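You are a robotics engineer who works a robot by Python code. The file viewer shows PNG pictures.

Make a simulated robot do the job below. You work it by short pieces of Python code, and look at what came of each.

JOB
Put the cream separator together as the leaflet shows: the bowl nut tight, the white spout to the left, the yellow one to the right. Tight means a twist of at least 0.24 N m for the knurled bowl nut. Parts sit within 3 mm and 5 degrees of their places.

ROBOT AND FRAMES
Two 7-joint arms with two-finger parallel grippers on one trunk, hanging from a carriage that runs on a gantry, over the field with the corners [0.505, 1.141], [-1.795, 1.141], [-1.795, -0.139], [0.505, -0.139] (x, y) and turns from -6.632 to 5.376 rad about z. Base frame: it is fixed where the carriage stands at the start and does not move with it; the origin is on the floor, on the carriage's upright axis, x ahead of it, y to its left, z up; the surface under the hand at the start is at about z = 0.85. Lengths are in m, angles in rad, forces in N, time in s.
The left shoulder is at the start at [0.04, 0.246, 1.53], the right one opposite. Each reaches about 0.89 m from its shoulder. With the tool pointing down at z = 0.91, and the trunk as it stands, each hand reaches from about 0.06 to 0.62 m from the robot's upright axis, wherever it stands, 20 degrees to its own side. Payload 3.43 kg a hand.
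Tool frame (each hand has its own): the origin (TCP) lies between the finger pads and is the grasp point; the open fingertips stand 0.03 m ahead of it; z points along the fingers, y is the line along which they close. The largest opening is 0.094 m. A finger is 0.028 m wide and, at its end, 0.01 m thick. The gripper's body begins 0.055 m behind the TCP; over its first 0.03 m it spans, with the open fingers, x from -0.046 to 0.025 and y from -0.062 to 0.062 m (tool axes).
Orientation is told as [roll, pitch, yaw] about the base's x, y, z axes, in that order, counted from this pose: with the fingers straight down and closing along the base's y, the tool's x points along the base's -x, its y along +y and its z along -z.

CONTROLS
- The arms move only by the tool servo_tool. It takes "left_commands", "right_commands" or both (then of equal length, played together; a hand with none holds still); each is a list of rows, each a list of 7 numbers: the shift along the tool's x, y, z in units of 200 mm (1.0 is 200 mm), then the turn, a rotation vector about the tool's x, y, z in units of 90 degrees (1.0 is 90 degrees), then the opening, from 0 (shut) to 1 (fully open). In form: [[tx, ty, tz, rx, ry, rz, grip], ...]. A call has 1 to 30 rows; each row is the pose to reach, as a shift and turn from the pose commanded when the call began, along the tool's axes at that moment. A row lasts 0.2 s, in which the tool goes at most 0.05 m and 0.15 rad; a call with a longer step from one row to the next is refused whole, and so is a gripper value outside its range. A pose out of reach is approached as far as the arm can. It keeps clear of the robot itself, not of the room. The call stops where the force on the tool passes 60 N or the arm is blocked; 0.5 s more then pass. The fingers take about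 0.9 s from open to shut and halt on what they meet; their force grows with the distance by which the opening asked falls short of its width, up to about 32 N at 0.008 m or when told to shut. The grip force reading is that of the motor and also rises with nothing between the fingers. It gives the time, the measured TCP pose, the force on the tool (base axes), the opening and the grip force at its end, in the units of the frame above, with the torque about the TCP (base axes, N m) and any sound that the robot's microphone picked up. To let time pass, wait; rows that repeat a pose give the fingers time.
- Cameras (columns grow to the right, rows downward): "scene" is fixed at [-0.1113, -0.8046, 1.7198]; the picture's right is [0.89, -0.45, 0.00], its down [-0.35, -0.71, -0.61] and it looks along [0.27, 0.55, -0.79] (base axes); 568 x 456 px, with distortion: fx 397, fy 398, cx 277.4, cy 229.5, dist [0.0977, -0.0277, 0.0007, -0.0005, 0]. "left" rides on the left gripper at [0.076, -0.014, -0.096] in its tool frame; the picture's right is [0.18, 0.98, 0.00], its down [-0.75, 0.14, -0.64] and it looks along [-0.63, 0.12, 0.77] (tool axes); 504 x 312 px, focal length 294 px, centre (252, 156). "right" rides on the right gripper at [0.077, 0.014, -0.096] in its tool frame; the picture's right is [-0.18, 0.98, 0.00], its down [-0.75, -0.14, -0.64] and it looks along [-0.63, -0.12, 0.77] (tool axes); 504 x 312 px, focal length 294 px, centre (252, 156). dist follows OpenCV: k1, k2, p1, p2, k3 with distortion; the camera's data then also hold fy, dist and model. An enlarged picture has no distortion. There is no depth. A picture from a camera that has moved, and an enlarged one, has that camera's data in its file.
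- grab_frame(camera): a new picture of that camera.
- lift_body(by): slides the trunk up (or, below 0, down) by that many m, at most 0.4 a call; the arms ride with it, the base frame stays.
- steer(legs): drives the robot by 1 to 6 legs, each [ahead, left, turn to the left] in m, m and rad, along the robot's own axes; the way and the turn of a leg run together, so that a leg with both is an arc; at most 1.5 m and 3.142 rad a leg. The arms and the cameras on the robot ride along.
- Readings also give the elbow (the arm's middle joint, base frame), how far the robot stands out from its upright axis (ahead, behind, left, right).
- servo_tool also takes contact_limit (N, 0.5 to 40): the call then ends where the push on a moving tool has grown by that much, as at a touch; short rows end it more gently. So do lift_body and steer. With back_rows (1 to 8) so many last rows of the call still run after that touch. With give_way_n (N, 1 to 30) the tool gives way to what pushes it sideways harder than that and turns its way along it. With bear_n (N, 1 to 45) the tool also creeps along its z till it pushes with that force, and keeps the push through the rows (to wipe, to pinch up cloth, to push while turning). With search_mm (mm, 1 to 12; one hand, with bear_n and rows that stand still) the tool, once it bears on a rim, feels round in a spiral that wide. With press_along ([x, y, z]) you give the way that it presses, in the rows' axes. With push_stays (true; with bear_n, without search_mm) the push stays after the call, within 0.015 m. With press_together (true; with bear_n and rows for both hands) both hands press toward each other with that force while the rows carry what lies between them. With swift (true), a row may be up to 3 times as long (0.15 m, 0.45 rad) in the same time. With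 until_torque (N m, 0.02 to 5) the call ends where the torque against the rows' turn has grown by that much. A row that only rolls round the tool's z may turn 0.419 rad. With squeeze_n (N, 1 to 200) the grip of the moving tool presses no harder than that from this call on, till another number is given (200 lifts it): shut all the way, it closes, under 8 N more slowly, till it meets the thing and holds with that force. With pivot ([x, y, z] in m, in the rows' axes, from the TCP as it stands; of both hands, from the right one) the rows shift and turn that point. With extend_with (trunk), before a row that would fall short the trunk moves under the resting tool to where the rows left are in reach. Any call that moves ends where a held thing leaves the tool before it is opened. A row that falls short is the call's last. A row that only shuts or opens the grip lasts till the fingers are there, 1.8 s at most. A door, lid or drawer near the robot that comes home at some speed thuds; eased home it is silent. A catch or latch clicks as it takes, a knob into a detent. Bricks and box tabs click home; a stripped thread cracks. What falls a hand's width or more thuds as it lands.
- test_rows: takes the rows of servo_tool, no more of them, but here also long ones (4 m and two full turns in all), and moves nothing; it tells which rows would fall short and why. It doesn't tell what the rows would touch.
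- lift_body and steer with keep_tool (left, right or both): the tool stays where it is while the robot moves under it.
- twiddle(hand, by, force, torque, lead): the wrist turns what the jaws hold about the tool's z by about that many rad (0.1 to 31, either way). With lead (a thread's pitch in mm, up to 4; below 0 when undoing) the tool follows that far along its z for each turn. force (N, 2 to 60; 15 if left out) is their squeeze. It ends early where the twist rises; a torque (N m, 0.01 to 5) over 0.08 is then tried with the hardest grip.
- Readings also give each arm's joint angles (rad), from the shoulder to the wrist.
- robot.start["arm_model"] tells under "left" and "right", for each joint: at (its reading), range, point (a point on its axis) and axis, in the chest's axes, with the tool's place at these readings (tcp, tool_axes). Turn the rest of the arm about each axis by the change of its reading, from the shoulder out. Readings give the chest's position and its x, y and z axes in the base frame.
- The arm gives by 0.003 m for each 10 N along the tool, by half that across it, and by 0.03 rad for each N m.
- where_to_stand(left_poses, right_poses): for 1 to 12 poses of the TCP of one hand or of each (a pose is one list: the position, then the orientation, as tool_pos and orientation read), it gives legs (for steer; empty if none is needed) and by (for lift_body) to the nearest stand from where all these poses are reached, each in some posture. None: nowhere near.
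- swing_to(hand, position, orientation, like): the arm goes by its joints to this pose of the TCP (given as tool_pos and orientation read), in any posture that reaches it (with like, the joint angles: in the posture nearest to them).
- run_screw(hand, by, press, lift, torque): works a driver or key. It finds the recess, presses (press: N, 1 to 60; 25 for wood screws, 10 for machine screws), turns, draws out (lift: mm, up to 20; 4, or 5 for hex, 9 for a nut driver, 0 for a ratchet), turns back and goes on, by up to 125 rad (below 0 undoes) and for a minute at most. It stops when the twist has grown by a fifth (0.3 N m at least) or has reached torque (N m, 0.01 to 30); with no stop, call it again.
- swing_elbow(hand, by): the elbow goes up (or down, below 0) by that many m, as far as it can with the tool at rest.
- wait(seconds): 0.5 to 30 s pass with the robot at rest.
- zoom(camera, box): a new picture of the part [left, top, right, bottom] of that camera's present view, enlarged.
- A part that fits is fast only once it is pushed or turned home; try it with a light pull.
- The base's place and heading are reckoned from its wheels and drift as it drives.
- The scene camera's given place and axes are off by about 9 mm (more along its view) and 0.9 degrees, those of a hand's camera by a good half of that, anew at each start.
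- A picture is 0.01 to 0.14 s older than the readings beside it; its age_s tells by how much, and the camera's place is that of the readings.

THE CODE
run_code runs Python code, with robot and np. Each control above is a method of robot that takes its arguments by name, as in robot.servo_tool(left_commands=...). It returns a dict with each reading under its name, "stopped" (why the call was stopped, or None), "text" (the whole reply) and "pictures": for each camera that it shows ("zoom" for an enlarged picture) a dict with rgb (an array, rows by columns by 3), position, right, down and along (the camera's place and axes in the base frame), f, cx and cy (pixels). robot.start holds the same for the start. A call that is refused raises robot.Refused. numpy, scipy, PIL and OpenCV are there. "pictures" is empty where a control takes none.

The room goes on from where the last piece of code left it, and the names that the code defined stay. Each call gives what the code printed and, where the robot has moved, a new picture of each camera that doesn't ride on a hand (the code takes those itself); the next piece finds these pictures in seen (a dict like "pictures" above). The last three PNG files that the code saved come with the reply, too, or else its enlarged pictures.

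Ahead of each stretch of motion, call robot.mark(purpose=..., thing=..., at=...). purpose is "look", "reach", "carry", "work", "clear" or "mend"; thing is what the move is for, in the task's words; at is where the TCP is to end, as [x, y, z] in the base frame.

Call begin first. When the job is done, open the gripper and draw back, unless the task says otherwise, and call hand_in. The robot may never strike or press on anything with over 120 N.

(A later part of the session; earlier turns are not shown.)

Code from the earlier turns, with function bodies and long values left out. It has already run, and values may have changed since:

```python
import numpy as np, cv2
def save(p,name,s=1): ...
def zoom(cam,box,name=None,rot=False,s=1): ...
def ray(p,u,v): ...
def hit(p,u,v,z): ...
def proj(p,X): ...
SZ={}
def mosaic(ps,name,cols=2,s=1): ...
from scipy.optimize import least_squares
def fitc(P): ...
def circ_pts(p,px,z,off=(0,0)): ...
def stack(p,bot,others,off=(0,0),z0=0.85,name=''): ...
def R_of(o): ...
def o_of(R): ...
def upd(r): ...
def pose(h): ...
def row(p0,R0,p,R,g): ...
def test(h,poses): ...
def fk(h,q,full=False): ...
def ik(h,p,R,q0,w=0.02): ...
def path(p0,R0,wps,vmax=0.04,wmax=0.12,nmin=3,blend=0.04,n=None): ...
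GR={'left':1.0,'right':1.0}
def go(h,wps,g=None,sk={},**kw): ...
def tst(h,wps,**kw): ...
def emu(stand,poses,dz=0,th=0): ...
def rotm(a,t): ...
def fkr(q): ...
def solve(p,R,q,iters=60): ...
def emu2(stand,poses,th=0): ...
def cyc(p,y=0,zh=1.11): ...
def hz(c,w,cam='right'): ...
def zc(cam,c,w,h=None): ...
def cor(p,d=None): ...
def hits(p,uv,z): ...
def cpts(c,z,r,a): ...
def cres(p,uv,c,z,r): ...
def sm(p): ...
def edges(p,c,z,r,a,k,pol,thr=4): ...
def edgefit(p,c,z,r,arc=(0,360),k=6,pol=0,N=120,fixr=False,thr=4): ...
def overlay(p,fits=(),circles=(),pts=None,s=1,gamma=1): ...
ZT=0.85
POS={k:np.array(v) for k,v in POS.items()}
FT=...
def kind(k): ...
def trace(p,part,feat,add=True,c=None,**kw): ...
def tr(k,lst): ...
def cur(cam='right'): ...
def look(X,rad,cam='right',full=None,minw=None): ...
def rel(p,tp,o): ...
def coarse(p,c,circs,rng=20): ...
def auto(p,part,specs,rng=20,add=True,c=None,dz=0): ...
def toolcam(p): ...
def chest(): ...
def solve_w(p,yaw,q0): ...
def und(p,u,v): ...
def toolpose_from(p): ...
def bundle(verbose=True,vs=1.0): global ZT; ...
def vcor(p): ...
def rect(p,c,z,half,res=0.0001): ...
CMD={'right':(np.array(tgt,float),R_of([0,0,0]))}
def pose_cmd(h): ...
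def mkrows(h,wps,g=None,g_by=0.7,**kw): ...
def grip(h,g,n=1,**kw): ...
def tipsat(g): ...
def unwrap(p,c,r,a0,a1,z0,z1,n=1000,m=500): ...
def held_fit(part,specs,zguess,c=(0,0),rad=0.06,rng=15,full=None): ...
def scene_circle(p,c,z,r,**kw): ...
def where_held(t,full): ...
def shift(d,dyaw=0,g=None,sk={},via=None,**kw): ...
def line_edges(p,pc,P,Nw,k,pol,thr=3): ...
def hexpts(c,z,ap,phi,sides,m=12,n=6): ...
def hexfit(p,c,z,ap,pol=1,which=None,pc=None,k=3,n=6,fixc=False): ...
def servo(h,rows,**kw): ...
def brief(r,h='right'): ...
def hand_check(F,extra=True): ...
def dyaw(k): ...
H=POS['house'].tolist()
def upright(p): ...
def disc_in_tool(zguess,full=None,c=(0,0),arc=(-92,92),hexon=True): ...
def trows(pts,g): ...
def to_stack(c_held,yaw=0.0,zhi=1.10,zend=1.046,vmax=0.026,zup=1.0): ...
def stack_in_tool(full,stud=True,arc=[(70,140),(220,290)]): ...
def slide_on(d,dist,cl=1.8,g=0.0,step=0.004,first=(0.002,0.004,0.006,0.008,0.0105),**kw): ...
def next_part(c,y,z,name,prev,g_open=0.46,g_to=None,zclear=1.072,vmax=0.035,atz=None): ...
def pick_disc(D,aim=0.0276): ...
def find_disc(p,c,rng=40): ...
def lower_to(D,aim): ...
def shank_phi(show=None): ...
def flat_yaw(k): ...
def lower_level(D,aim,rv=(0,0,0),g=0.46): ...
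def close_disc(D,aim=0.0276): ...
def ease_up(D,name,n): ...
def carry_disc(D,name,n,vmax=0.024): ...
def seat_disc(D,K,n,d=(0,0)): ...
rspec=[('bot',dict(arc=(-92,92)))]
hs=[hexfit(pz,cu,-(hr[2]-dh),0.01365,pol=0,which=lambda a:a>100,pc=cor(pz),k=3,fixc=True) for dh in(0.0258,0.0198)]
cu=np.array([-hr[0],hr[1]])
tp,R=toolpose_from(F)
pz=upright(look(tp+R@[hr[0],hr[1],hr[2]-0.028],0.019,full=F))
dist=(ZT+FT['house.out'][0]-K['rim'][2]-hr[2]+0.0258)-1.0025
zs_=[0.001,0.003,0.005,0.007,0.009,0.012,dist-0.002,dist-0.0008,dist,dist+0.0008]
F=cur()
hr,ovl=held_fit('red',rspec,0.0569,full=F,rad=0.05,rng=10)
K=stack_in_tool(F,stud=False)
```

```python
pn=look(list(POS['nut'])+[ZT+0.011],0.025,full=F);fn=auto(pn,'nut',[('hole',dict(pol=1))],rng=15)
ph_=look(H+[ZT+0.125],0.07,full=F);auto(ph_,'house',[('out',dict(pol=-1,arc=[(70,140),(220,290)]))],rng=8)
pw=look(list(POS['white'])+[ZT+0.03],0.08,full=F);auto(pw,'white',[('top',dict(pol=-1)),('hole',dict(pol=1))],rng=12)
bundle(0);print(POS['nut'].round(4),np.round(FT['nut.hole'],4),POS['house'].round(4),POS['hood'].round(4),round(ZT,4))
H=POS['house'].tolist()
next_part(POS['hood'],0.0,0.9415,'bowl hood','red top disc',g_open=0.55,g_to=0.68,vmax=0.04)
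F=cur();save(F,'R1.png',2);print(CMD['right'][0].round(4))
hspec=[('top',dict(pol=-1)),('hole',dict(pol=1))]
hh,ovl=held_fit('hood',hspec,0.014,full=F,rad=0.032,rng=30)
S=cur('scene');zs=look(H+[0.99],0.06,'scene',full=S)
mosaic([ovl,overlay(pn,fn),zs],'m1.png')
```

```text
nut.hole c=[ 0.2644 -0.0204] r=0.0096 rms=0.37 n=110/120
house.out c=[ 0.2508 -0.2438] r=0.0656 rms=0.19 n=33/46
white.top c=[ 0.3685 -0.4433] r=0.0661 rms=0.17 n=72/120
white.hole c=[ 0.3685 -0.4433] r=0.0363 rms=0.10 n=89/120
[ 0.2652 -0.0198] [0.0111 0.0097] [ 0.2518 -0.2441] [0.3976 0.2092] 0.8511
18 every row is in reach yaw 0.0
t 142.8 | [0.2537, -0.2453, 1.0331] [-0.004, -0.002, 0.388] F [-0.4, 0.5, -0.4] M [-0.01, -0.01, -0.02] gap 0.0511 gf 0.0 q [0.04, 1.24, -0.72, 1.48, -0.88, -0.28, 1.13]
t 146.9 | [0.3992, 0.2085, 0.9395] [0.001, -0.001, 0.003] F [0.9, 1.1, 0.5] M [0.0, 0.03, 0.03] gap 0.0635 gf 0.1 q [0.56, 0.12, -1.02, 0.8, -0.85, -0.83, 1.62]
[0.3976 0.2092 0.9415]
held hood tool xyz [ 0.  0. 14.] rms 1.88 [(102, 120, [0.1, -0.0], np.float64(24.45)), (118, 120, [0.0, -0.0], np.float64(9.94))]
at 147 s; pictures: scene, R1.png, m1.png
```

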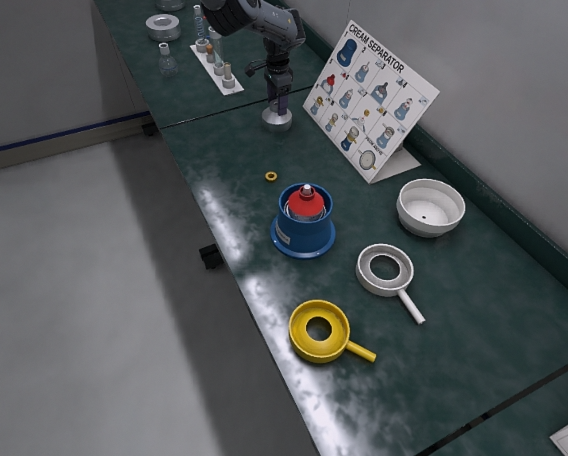

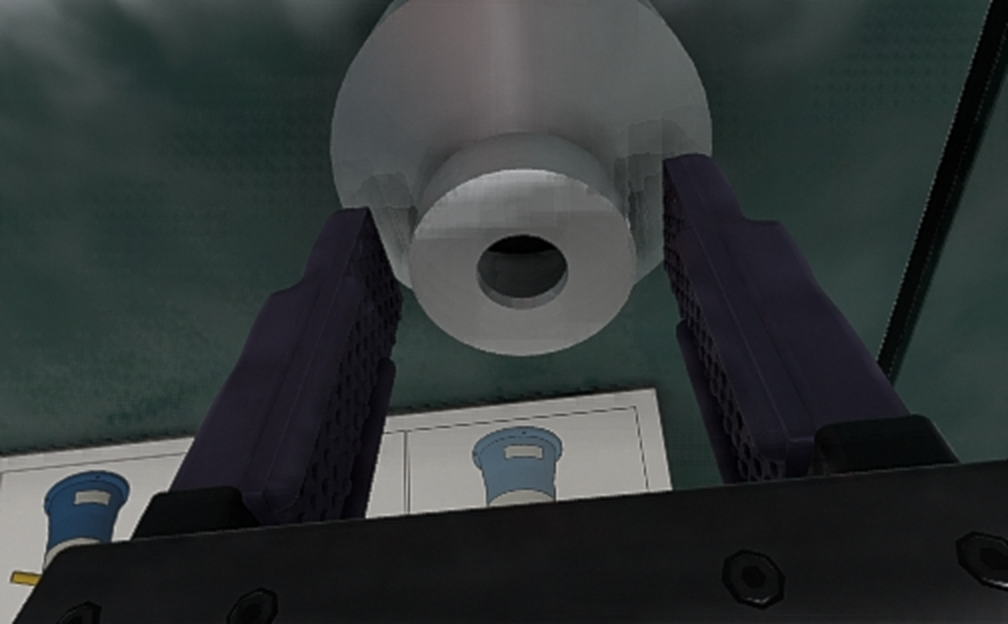

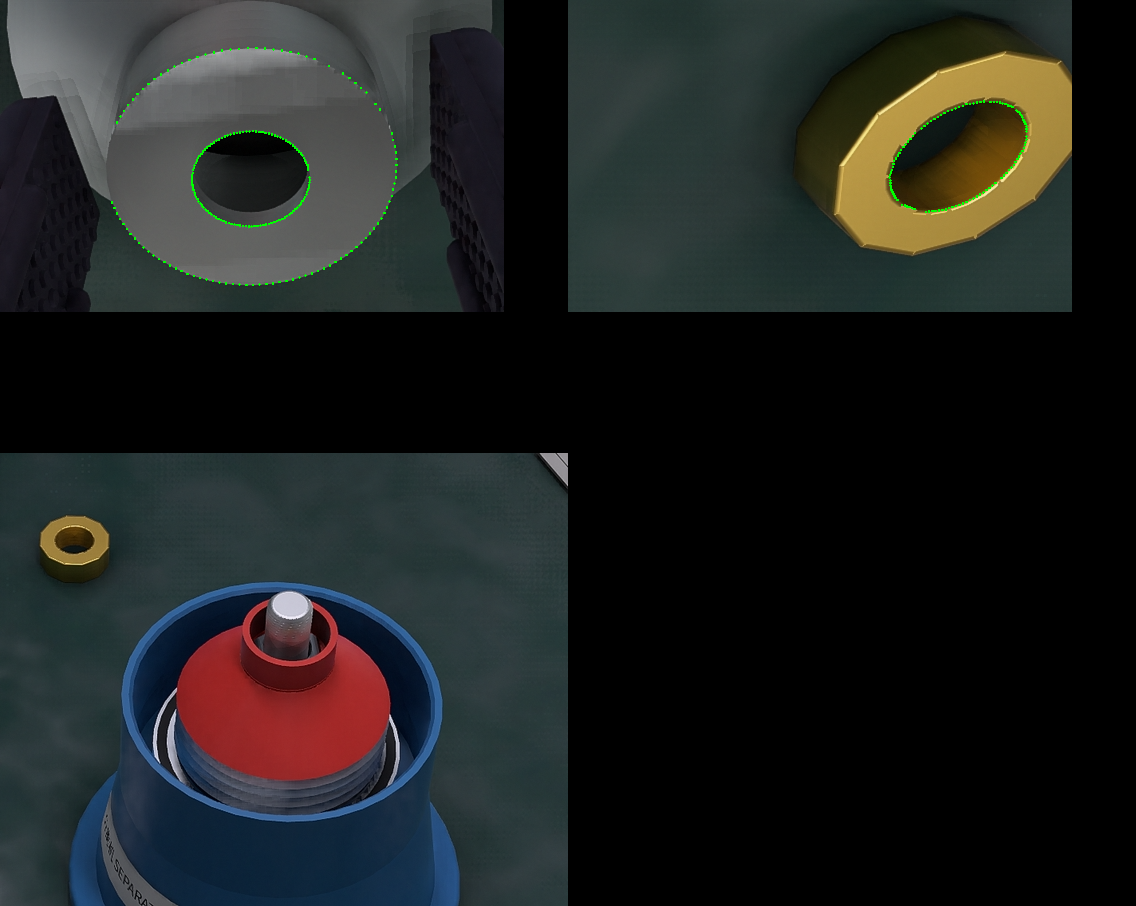

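```python
def held_fit(part,specs,zguess,c=(0,0),rad=0.06,rng=15,full=None):
    full=full or cur();tp,R=toolpose_from(full)
    q=upright(look(tp+R@np.array([c[0],c[1],zguess]),rad,full=full));qc=cor(q)
    h0=FT[kind(part)+'.'+specs[0][0]][0]
    cs=[(-zguess+FT[kind(part)+'.'+f][0]-h0,FT[kind(part)+'.'+f][1],kw.get('arc',(0,360)),kw.get('pol',0)) for f,kw in specs]
    c0=coarse(q,[-c[0],c[1]],cs,rng)
    fs=[edgefit(q,c0,z,r,arc=arc,pol=pol,k=5) for z,r,arc,pol in cs]
    s=least_squares(lambda x:np.concatenate([cres(qc,f['uv'],x[:2]-1,cc[0]+x[2]-1,cc[1]) for f,cc in zip(fs,cs) if f]),np.r_[c0,0]+1,loss='soft_l1',xtol=1e-12)
    x=s.x-1;out=np.array([-x[0],x[1],zguess-x[2]])
    print('held',part,'tool xyz',(out*1000).round(2).tolist(),'rms',np.sqrt((s.fun**2).mean()).round(2),[(f['n'],f['N']) for f in fs if f])
    return out,overlay(q,fs)
hh,ovl=held_fit('hood',hspec,0.012,c=(0.0014,0),full=F,rad=0.032,rng=20)
servo('right',trows([(-0.0005,0,0.001),(-0.0005,0,0.001)],[0.68,0.0]),squeeze_n=200)
F=cur();hh,ovl=held_fit('hood',hspec,0.014,full=F,rad=0.032,rng=20)
mosaic([ovl],'m1.png',cols=1,s=1.5)
```

```text
held hood tool xyz [1.42, 0.17, 12.1] rms 0.28 [(104, 120), (118, 120)]
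t 148.4 | [0.3981, 0.2088, 0.9407] [0.001, -0.003, 0.001] F [-0.7, -0.2, -0.1] M [0.0, 0.03, 0.02] gap 0.0476 gf 32.2 q [0.57, 0.13, -1.04, 0.81, -0.87, -0.81, 1.66]
held hood tool xyz [1.36, 0.06, 13.56] rms 0.3 [(105, 120), (118, 120)]
at 148 s; pictures: scene, m1.png
```

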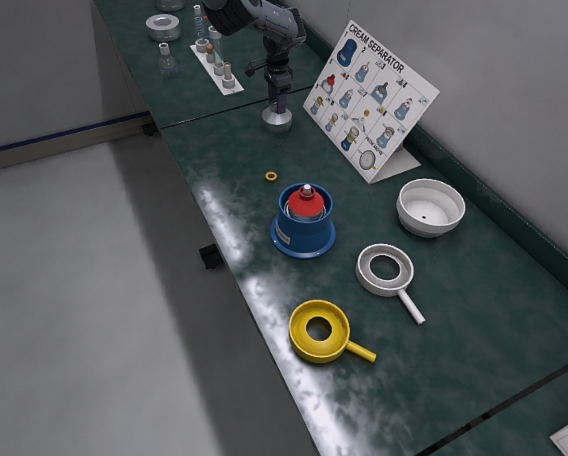

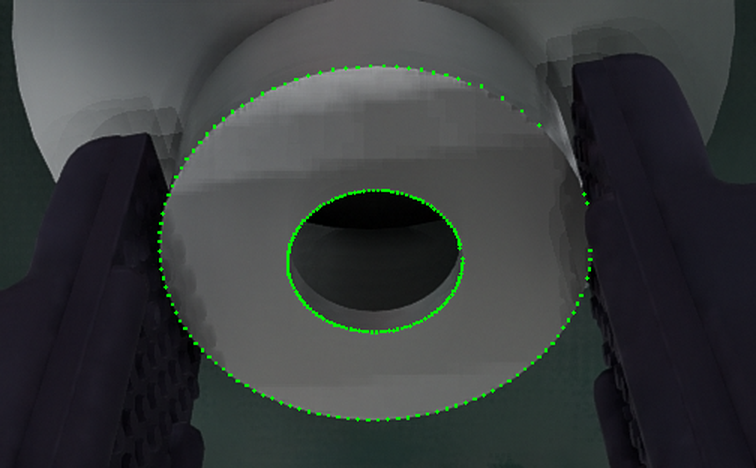

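```python
robot.mark(purpose='carry',thing='bowl hood',at=H+[1.037])
r=to_stack([-hh[0],hh[1]],yaw=0.0,zhi=1.135,zend=1.078,vmax=0.036)
F=cur();hh,ovl=held_fit('hood',hspec,0.0136,c=hh[:2],full=F,rad=0.032,rng=10)
K=stack_in_tool(F,stud=False,arc=[(70,115),(245,290)])
S=cur('scene');zs=look(H+[1.02],0.07,'scene',full=S)
tp,R=toolpose_from(F);zt=ZT+FT['house.out'][0]-K['rim'][2]-hh[2]
f=scene_circle(zs,H,zt-0.0762,0.0498,arc=(-80,80));print('hood bottom by scene',f['c'].round(4),round(f['r'],4),f['n'],'house',POS['house'].round(4))
mosaic(K['ov']+[ovl,overlay(zs,[f])],'m1.png');print(CMD['right'][0].round(4),tp.round(4),o_of(R).round(4))
```

```text
20 every row is in reach
t 152.9 | [0.2527, -0.244, 1.0791] [0.001, -0.003, 0.001] F [-0.3, -0.3, -1.9] M [0.0, -0.01, -0.02] gap 0.0476 gf 31.8 q [0.17, 1.38, -0.87, 1.63, -0.88, -0.23, 1.66]
held hood tool xyz [1.33, 0.07, 13.6] rms 0.3 [(111, 120), (118, 120)]
housing rim [  -0.79   -0.54 -102.3 ] (pred [  -1.1   -0.3 -102.2]) n=35/50
hood bottom by scene [ 0.2511 -0.2437] 0.05 50 house [ 0.2518 -0.2441]
[ 0.2531 -0.2441  1.078 ] [ 0.2526 -0.2438  1.0784] [ 0.0005 -0.0024  0.0045]
at 153 s; pictures: scene, m1.png
```

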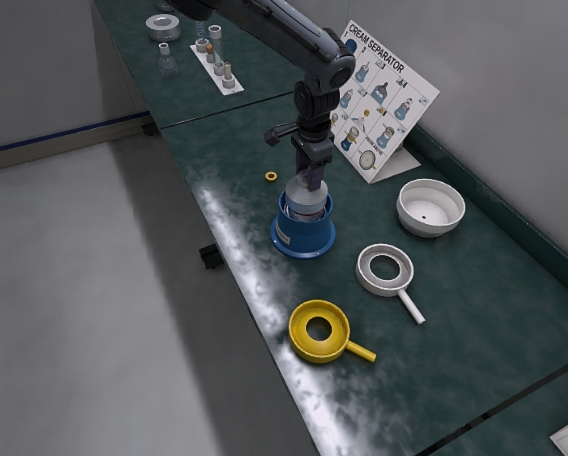

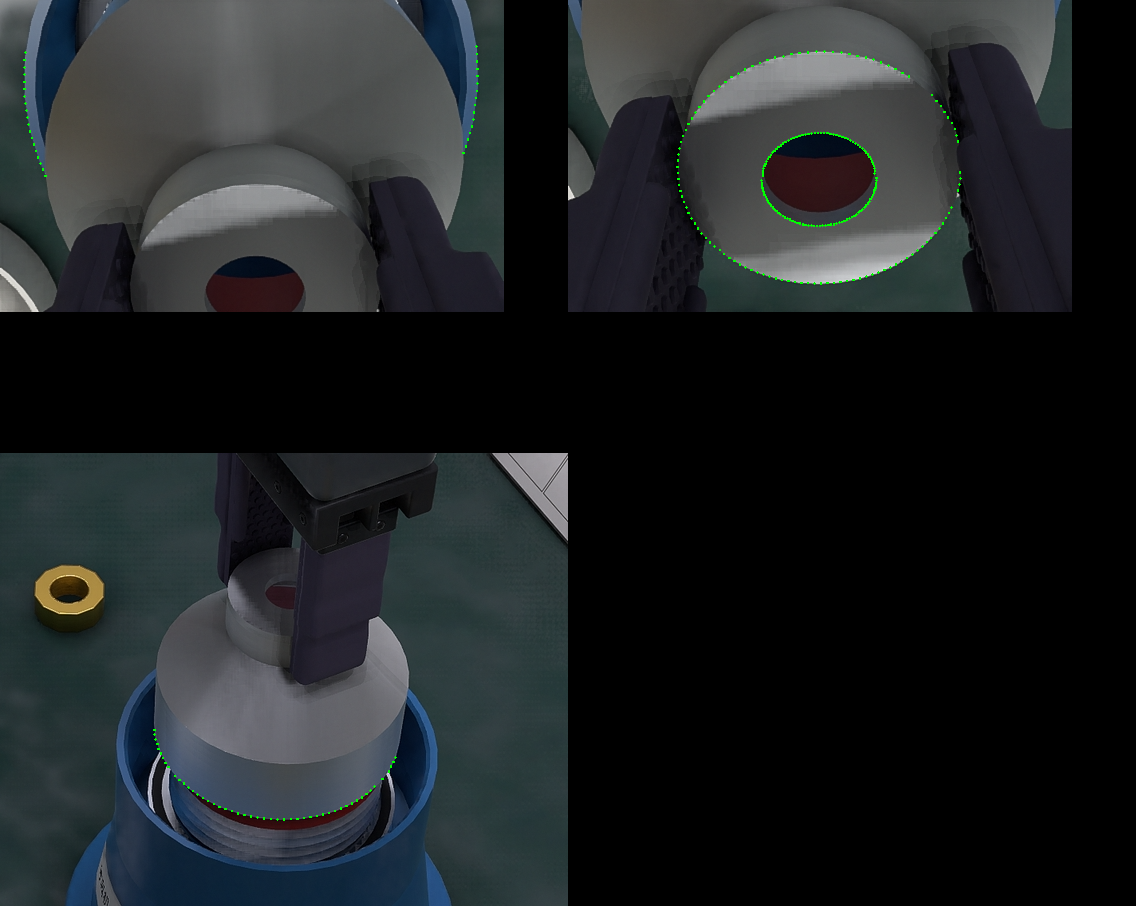

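```python
dist=zt-1.023;print(dist)
zs_=[0.003,0.007,0.011,0.015,0.019,0.023,0.027,0.030,0.032,0.034,0.036,0.038,0.040,dist-0.0008,dist,dist+0.001,dist+0.002]
r=servo('right',trows([(0.0001,0,-z) for z in zs_],0.0),contact_limit=5)
F=cur();hh,ovl=held_fit('hood',hspec[:1],0.0136,c=hh[:2],full=F,rad=0.032,rng=10);K=stack_in_tool(F,stud=False,arc=[(70,125),(235,290)])
print('hood top z',round(ZT+FT['house.out'][0]-K['rim'][2]-hh[2],4),'expected 1.023');save(F,'R1.png',2)
S=cur('scene');zs=look(H+[0.99],0.07,'scene',full=S);save(zs,'z1.png',2)
```

```text
0.04187930561444775
t 157.1 | [0.2538, -0.243, 1.0362] [0.001, -0.003, 0.001] F [-0.1, -0.1, 0.1] M [-0.03, 0.02, -0.01] gap 0.0476 gf 31.8 q [0.17, 1.28, -0.89, 1.5, -0.84, -0.25, 1.57]
    ["stopped in row 17 (right hand): the force on the tool changed by as much as was asked; the commanded pose now lies on the row's line, as far along as the tool got"]
held hood tool xyz [1.28, 0.06, 13.68] rms 0.25 [(111, 120)]
housing rim [ -1.52  -0.8  -59.72] (pred [ -2.3  -1.1 -60.3]) n=49/60
hood top z 1.0222 expected 1.023
at 157 s; pictures: scene, R1.png, z1.png
```

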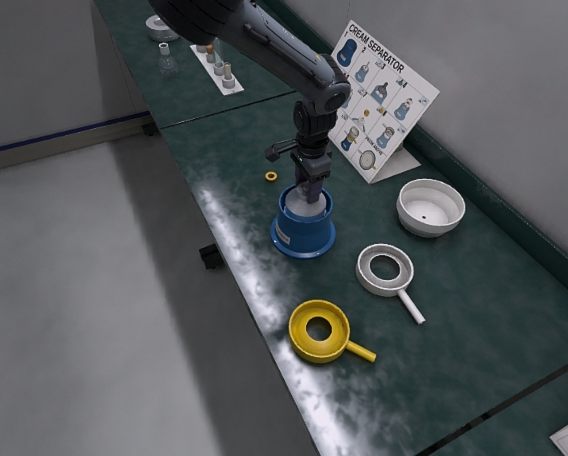

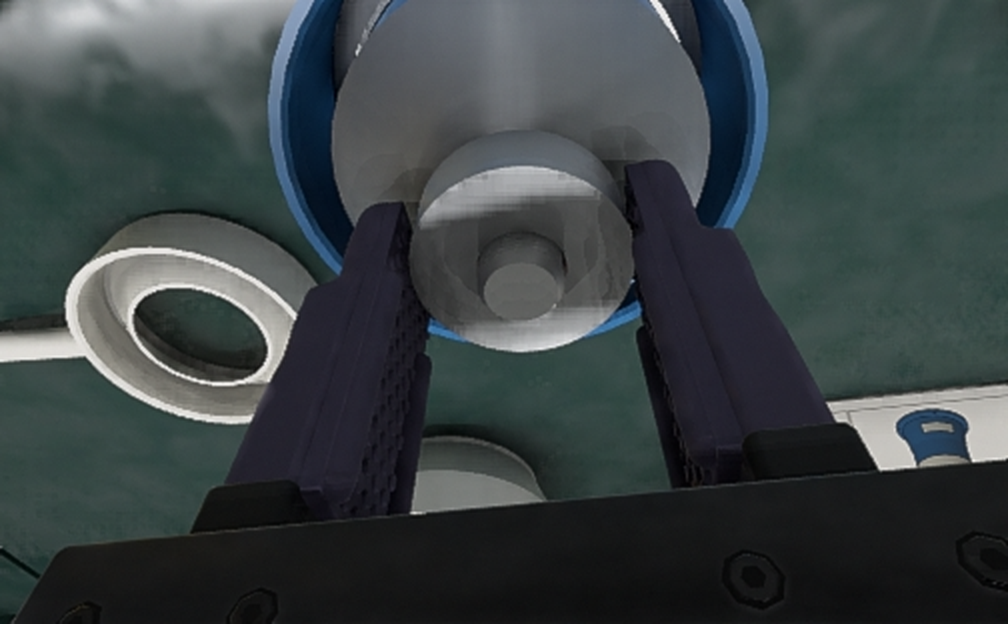

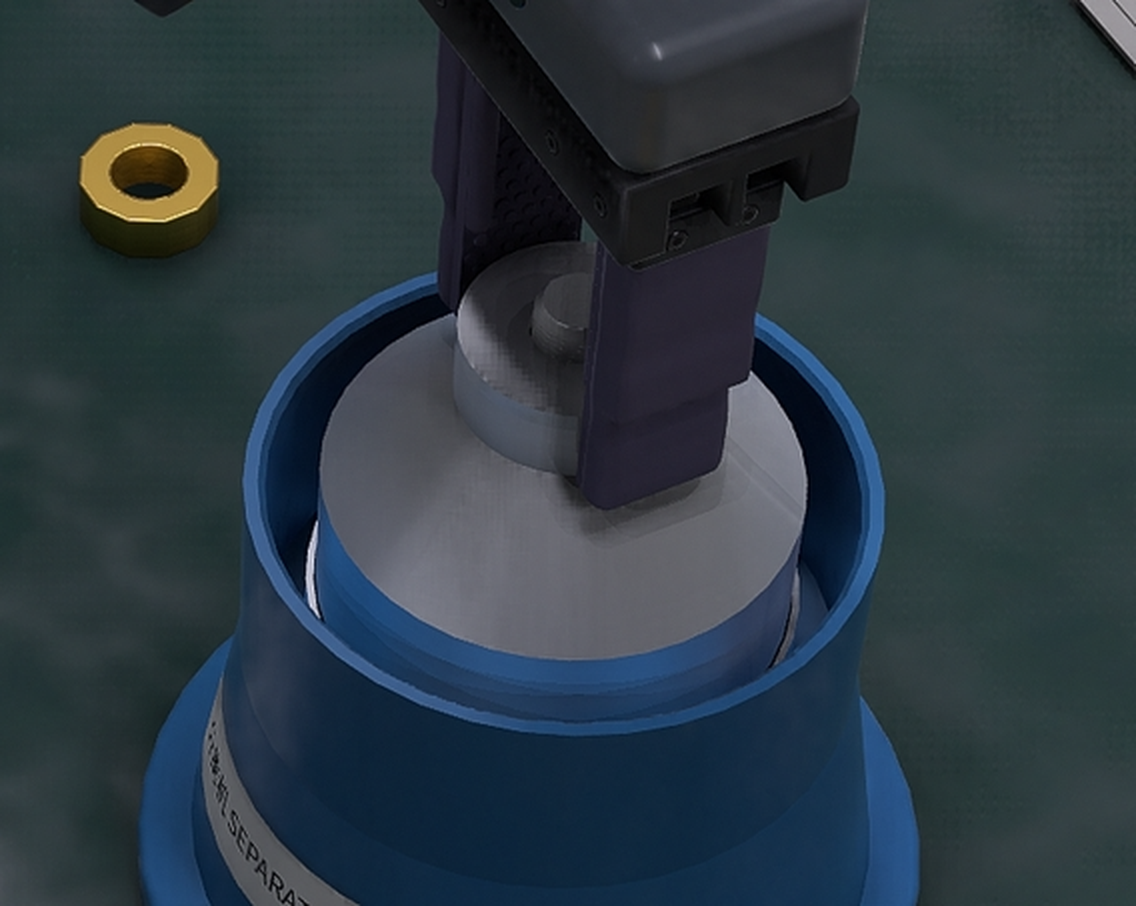

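```python
for p_ in (pn,SZ['nut']):
    fn=hexfit(p_,POS['nut'],ZT+0.0111,0.0172,pol=-1,n=12,k=3);print((fn['c']-POS['nut']).round(4),round(fn['ap']*2000,2),round(fn['phi'],1),fn['n'],round(fn['rms'],3))
yn=np.radians((fn['phi']+15)%30-15)
next_part(POS['nut'],yn,0.887,'bowl nut','bowl hood',g_open=0.64,g_to=0.52,vmax=0.036,atz=0.882)
F=cur();save(F,'R1.png',2);print(CMD['right'][0].round(4))
def nut_in_tool(zg,full,c=(0,0),ap=None):
    tp,R=toolpose_from(full);p=upright(look(tp+R@[-c[0],c[1],zg],0.022,full=full));pc=cor(p)
    c0=coarse(p,c,[(-zg,0.0097,(0,360),1)],40)
    h=hexfit(p,c0,-zg,ap or fn['ap'],pol=0,n=12,pc=pc,k=4)
    f=edgefit(p,h['c'],-zg,0.0097,pol=1,k=5)
    s=(ap or fn['ap'])/h['ap'];cam=pc['position'];X=cam+(np.r_[h['c'],-zg]-cam)*s
    print('nut centre',(X*1000).round(2),'AF at guess',round(h['ap']*2000,2),'phi',round(h['phi'],1),'n',h['n'],'hole',None if f is None else ((f['c']*1000).round(2),round(f['r']*1000,2)))
    return dict(c=X[:2],z=-X[2],phi=h['phi'],ov=overlay(p,[h,f]))
N=nut_in_tool(0.025,F);mosaic([N['ov']],'m1.png',cols=1,s=1.8)
```

```text
[-0.0001 -0.0005] 34.15 2.1 125 0.068
[ 0.     -0.0002] 34.44 2.4 144 0.079
14 every row is in reach yaw 2.4
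t 157.8 | [0.2538, -0.243, 1.0361] [0.001, -0.003, 0.001] F [0.4, 0.1, 0.6] M [0.0, -0.03, 0.0] gap 0.0606 gf 0.1 q [0.17, 1.28, -0.89, 1.5, -0.84, -0.25, 1.57]
t 161.1 | [0.2654, -0.0209, 0.8871] [-0.001, 0.003, 0.036] F [-0.1, -0.5, 0.1] M [0.02, -0.02, -0.01] gap 0.0492 gf 0.0 q [0.26, 0.69, -1.07, 1.22, -0.68, -0.59, 1.51]
[ 0.2652 -0.0198  0.887 ]
nut centre [ -1.78  -0.33 -20.94] AF at guess 35.72 phi 9.7 n 79 hole (array([ 0.78, -0.76]), np.float64(9.74))
at 161 s; pictures: scene, R1.png, m1.png
```

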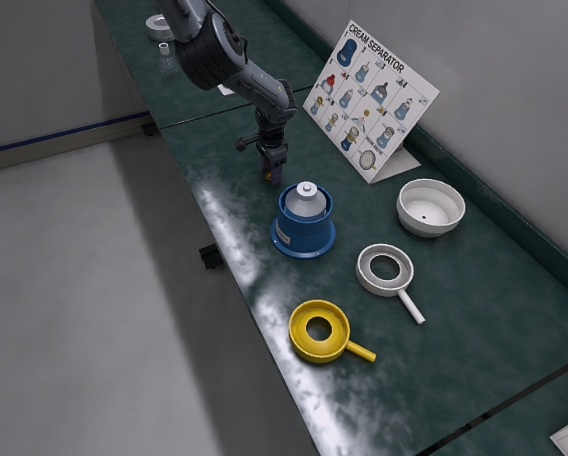

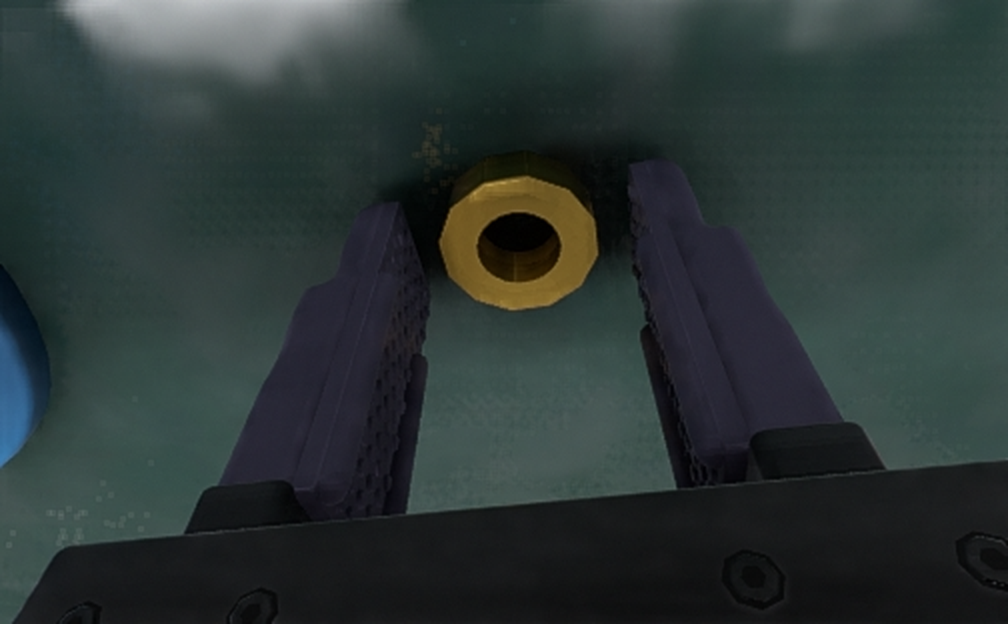

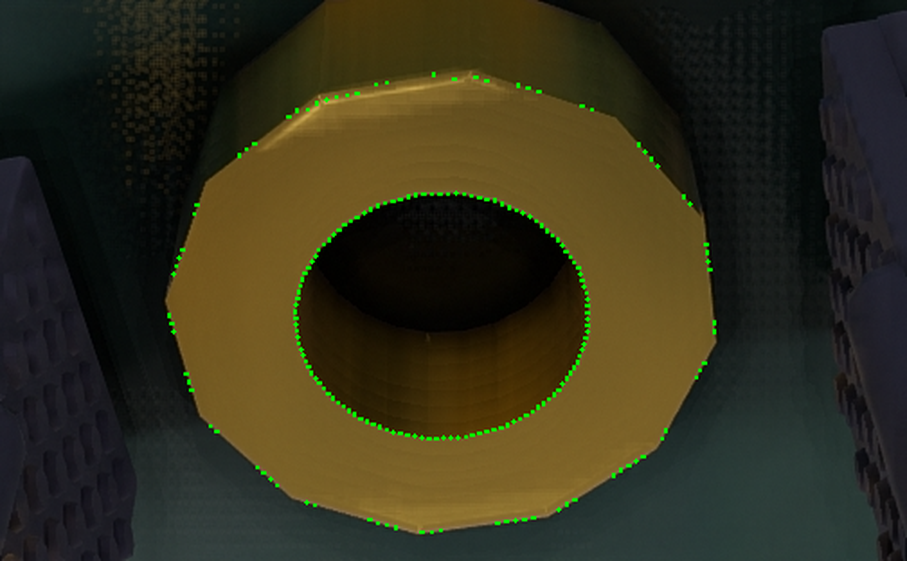

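```python
pN=upright(look(toolpose_from(F)[0]+toolpose_from(F)[1]@[0,0,0.025],0.022,full=F))
V=np.array([(478,72),(617,118),(703,215),(716,340),(657,447),(548,516),(420,533),(292,497),(200,415),(167,300),(205,182),(320,95)])/1.8
P=hits(cor(pN),V,-0.0249)[:,:2];c_,r_=fitc(P);ang=np.degrees(np.arctan2(*(P-c_).T[::-1]))
print((c_*1000).round(2),round(r_*1000,2),(ang%30).round(1))
```

```text
[ 0.64 -0.72] 18.37 [13.7 14.7 16.1 15.3 15.1 14.7 15.3 14.6 14.7 14.6 15.  14.7]
at 161 s; pictures: 536_zoom.png
```

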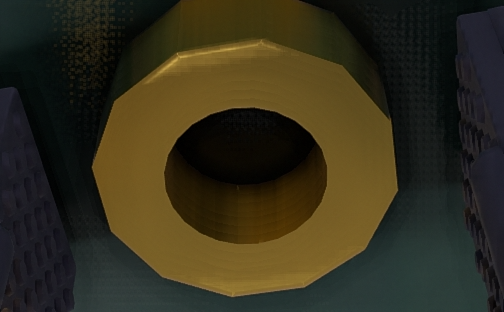

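```python
servo('right',trows([(0.0004,-0.0005,-0.0025),(0.0005,-0.0007,-0.005),(0.0005,-0.0007,-0.005)],[0.50,0.46,0.0]),squeeze_n=20)
F=cur()
def nut_in_tool(zg,full,c=(0,0),hole=True):
    tp,R=toolpose_from(full);p=upright(look(tp+R@[-c[0],c[1],zg],0.022,full=full));pc=cor(p)
    c0=coarse(p,c,[(-zg,0.0097,(0,360),1)],30)
    f=edgefit(p,c0,-zg,0.0097,pol=1,k=5)
    s=0.00973/f['r'];cam=pc['position'];X=cam+(np.r_[f['c'],-zg]-cam)*s
    print('nut hole at guess',(f['c']*1000).round(2),round(f['r']*1000,2),'n',f['n'],'-> centre',(X*1000).round(2))
    V_=np.array([[X[0]+0.0182*np.cos(a),X[1]+0.0182*np.sin(a),X[2]] for a in np.radians(np.arange(15,360,30))])
    return dict(c=X[:2],z=-X[2],ov=overlay(p,[f],pts=proj(pc,V_)))
N=nut_in_tool(0.0199,F);mosaic([N['ov']],'m1.png',cols=1,s=1.8)
```

```text
t 163.2 | [0.2671, -0.0214, 0.8807] [-0.002, -0.001, 0.037] F [0.0, 0.2, -0.4] M [-0.01, 0.01, -0.01] gap 0.0344 gf 18.4 q [0.26, 0.68, -1.07, 1.19, -0.65, -0.58, 1.49]
nut hole at guess [ 1.21 -0.34] 9.86 n 120 -> centre [  0.25  -0.19 -18.52]
at 163 s; pictures: scene, m1.png
```

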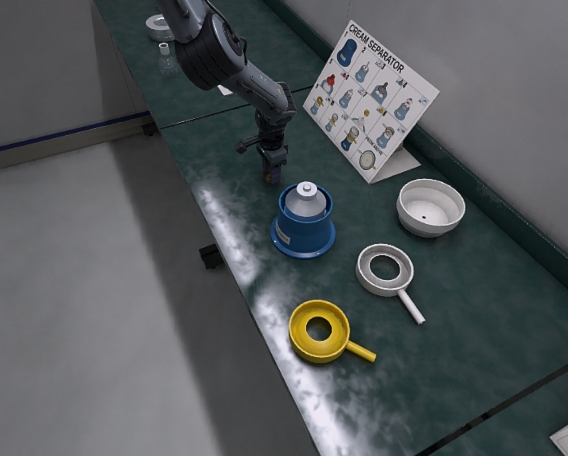

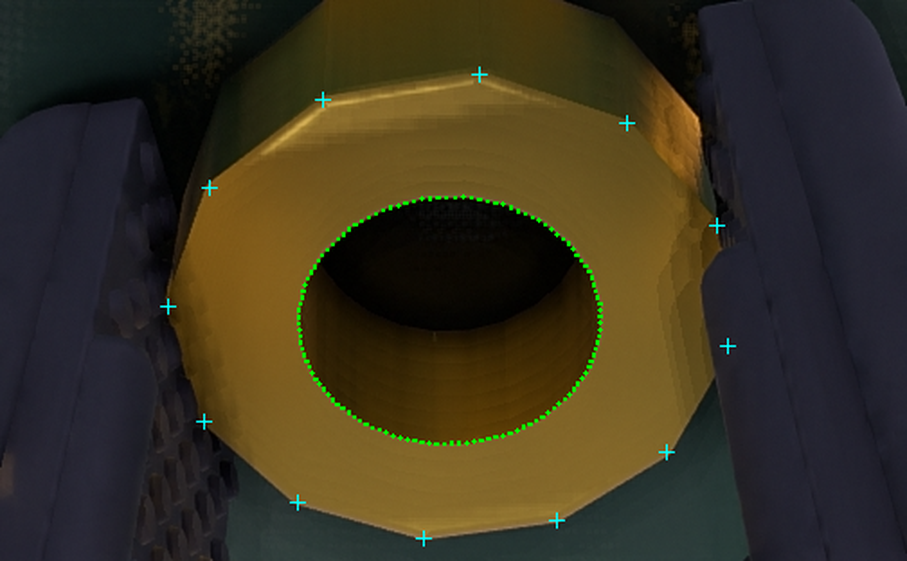

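```python
pN=upright(look(toolpose_from(F)[0]+toolpose_from(F)[1]@[0,0,0.0199],0.022,full=F))
for zz in(0.028,0.029,0.030,0.031): print(zz,round(np.linalg.norm(hits(cor(pN),[(436/1.8,331/1.8)],-zz)[0,:2]-N['c'])*1000,2))
robot.mark(purpose='carry',thing='bowl nut',at=H+[1.058])
r=to_stack(N['c'],yaw=0.0,zhi=1.08,zend=1.0655,vmax=0.033)
F=cur();N=nut_in_tool(0.0185,F,c=N['c']);K=stack_in_tool(F,stud=False,arc=[(70,118),(242,290)])
S=cur('scene');zs=look(H+[1.03],0.035,'scene',full=S)
mosaic(K['ov']+[N['ov'],zs,cv2.resize(F['rgb'],None,fx=1,fy=1)],'m1.png',s=1.2);tp,R=toolpose_from(F);print(CMD['right'][0].round(4),tp.round(4),o_of(R).round(4))
```

```text
0.028 7.03
0.029 7.73
0.03 8.43
0.031 9.14
15 every row is in reach
t 166.6 | [0.2508, -0.2423, 1.0645] [0.0, 0.001, 0.001] F [-0.7, 0.4, -0.7] M [0.01, 0.01, 0.0] gap 0.0344 gf 18.2 q [0.11, 1.34, -0.81, 1.59, -0.88, -0.24, 1.62]
nut hole at guess [ 0.2  -0.19] 9.75 n 117 -> centre [  0.06  -0.17 -18.31]
housing rim [  1.2   -1.24 -87.96] (pred [  1.3  -1.2 -89.4]) n=52/52
[ 0.2515 -0.2439  1.0655] [ 0.2507 -0.2429  1.0656] [0.0002 0.0018 0.0042]
at 167 s; pictures: scene, m1.png
```

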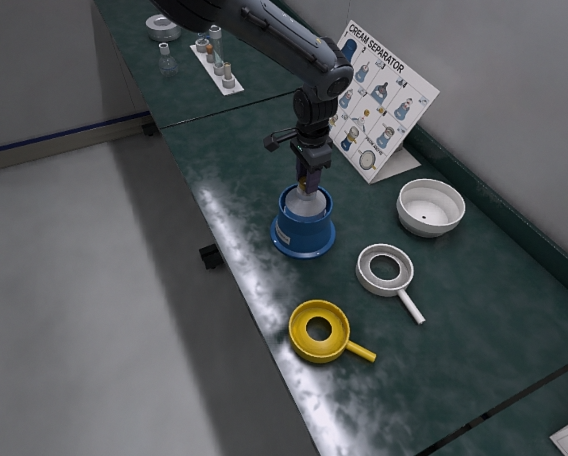

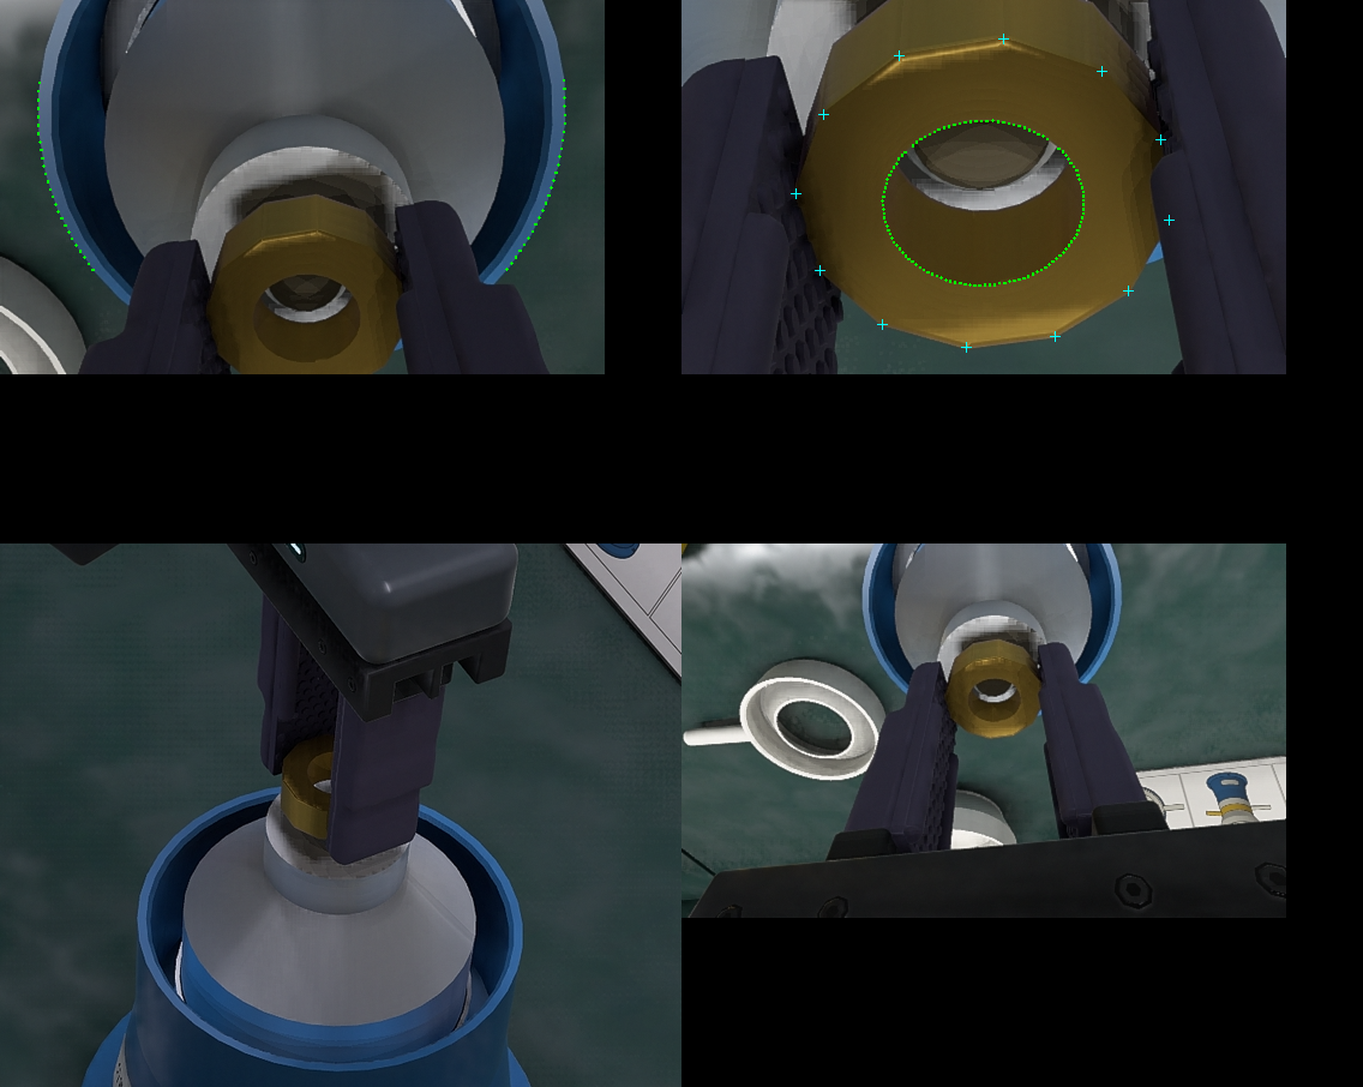

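```python
zs_=[0.0008,0.0016,0.0024,0.0032,0.004,0.005,0.006,0.007,0.008,0.009,0.010]
r=servo('right',trows([(0.0004,0.0001,-z) for z in zs_],0.0),contact_limit=2.5)
F=cur();N=nut_in_tool(0.0185,F,c=N['c']);K=stack_in_tool(F,stud=False,arc=[(70,120),(240,290)])
print('nut top z',round(ZT+FT['house.out'][0]-K['rim'][2]-0.0184,4),'hood top 1.0222, stud top 1.0303')
S=cur('scene');zs=look(H+[1.03],0.025,'scene',full=S,minw=50)
mosaic([N['ov'],zs],'m1.png',s=1.3);print(r['text'].split('\n')[-3:])
```

```text
t 169.1 | [0.2533, -0.2429, 1.0574] [-0.001, 0.0, -0.001] F [0.8, -0.4, -0.2] M [-0.06, -0.06, -0.06] gap 0.0344 gf 18.6 q [0.12, 1.32, -0.81, 1.57, -0.88, -0.25, 1.61]
    ["stopped in row 10 (right hand): the force on the tool changed by as much as was asked; the commanded pose now lies on the row's line, as far along as the tool got"]
nut hole at guess [ 0.15 -0.18] 9.76 n 120 -> centre [ -0.09  -0.14 -18.15]
housing rim [ -0.44  -0.27 -81.5 ] (pred [ -0.4  -2.2 -81.4]) n=54/54
nut top z 1.0393 hood top 1.0222, stud top 1.0303
['chest position: [-0.0413, 0.2841, 1.6077]', 'chest axes: [[1.0, 0.0063, 0.0002], [-0.0063, 1.0, -0.0001], [-0.0002, 0.0001, 1.0]]', "stopped in row 10 (right hand): the force on the tool changed by as much as was asked; the commanded pose now lies on the row's line, as far along as the tool got"]
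at 169 s; pictures: scene, m1.png
```

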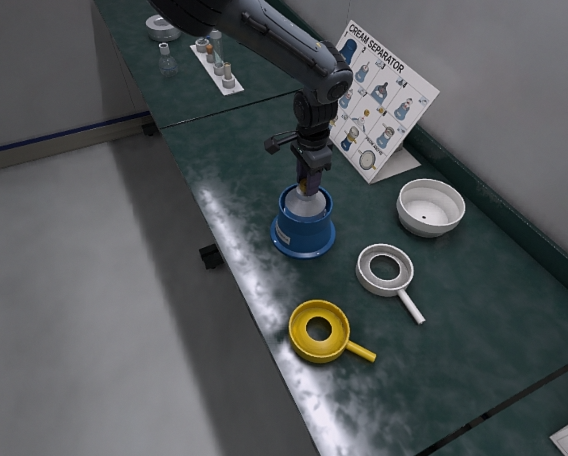

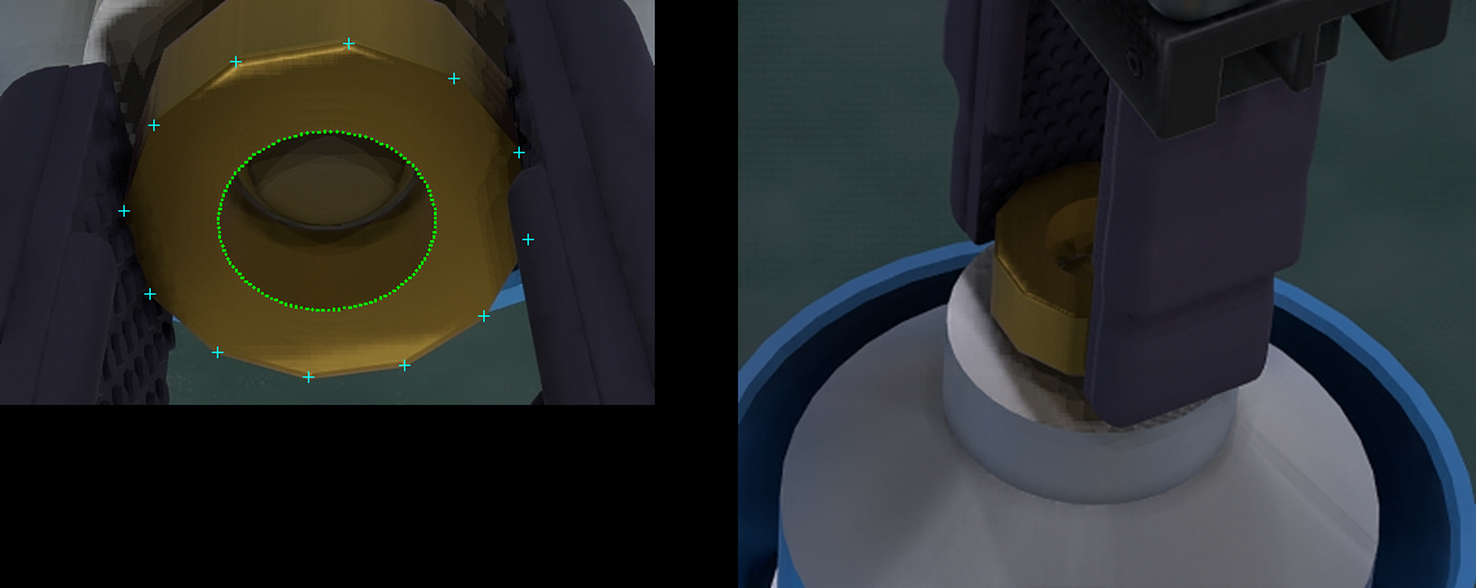

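```python
robot.mark(purpose='work',thing='bowl nut',at=H+[1.052])
r=upd(robot.twiddle(hand='right',by=6.28,force=15,torque=0.33,lead=1.5));brief(r);GR['right']=r['right_finger_gap']/0.094
F=cur();save(F,'R1.png',2)
S=cur('scene');zs=look(H+[1.03],0.025,'scene',full=S,minw=50);save(zs,'z1.png',1.5)
```

```text
t 195.8 | [0.2527, -0.2442, 1.0547] [-0.003, 0.005, 0.005] F [-0.4, -1.0, 0.2] M [0.02, -0.02, -0.02] gap 0.0529 gf 0.1 q [0.02, 1.28, -0.67, 1.55, -0.92, -0.28, 1.56]
    ['fingers rolled: 6.283', 'strokes: 3']
at 196 s; pictures: scene, R1.png, z1.png
```

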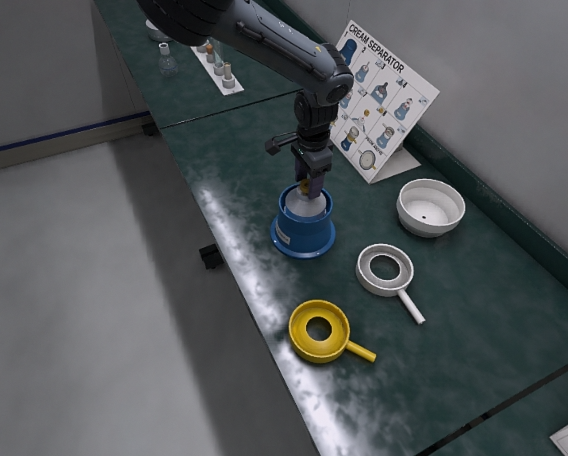

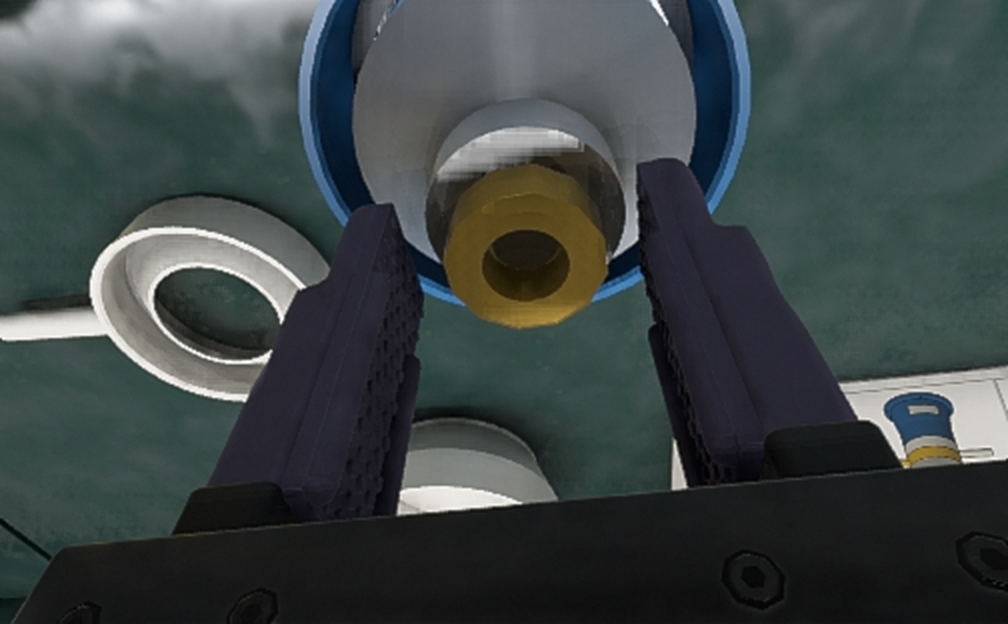

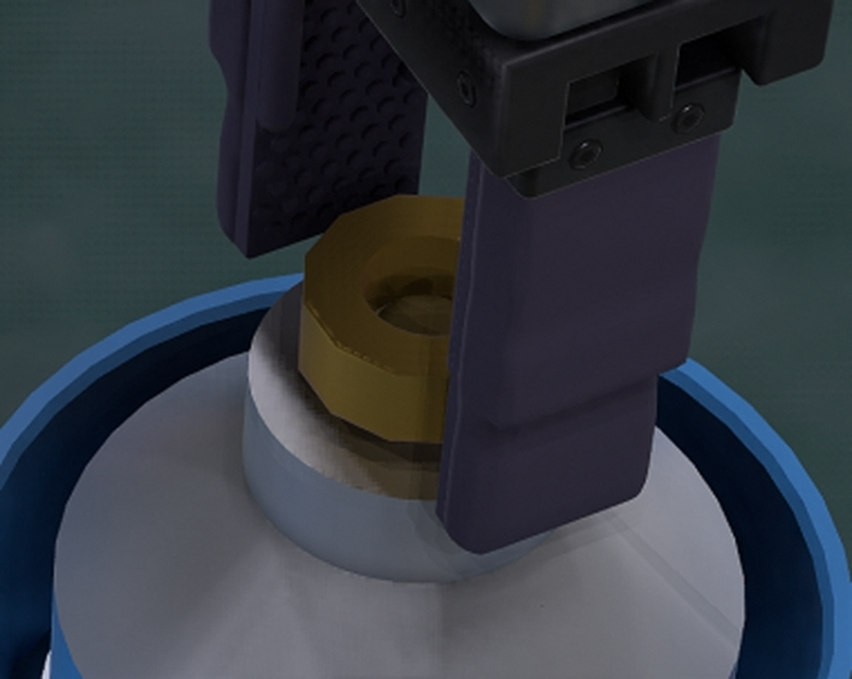

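```python
def nut_state(F,zg=0.0184):
    K=stack_in_tool(F,stud=False,arc=[(70,122),(238,290)])
    N=nut_in_tool(zg,F,c=(0,0))
    tp,R=toolpose_from(F);zh=-(K['rim'][2]+1.0222-(ZT+FT['house.out'][0]))
    p=upright(look(tp+R@[0,0,zh],0.03,full=F));pc=cor(p)
    c0=coarse(p,K['rim'][:2],[(-zh,0.024,(-70,70),0)],15);f=edgefit(p,c0,-zh,0.024,arc=(-95,95),k=4)
    # nut top depth assuming it is on the stud's axis (x from the housing rim)
    cam=pc['position'];d=np.r_[N['c'],-N['z']]-cam;X=cam+d*((K['rim'][0]-cam[0])/d[0])
    print('hood top depth',round(zh*1000,2),'hood c',(f['c']*1000).round(2),round(f['r']*1000,2),'| nut top above hood: by size',round((zh-N['z'])*1000,2),'by axis',round((zh+X[2])*1000,2),'| tips above hood',round((zh-0.029)*1000,2))
    return N,K,overlay(p,[f])
N,K,o_=nut_state(F,0.0175);mosaic([N['ov'],o_],'m1.png',s=1.3)
```

```text
housing rim [-7.000e-02  1.080e+00 -7.939e+01] (pred [ -1.2   1.9 -79.2]) n=47/56
nut hole at guess [0.8  0.69] 9.71 n 119 -> centre [  0.93   0.67 -17.69]
hood top depth 33.37 hood c [-0.66  1.01] 23.97 | nut top above hood: by size 15.68 by axis 17.09 | tips above hood 4.37
at 196 s; pictures: m1.png
```

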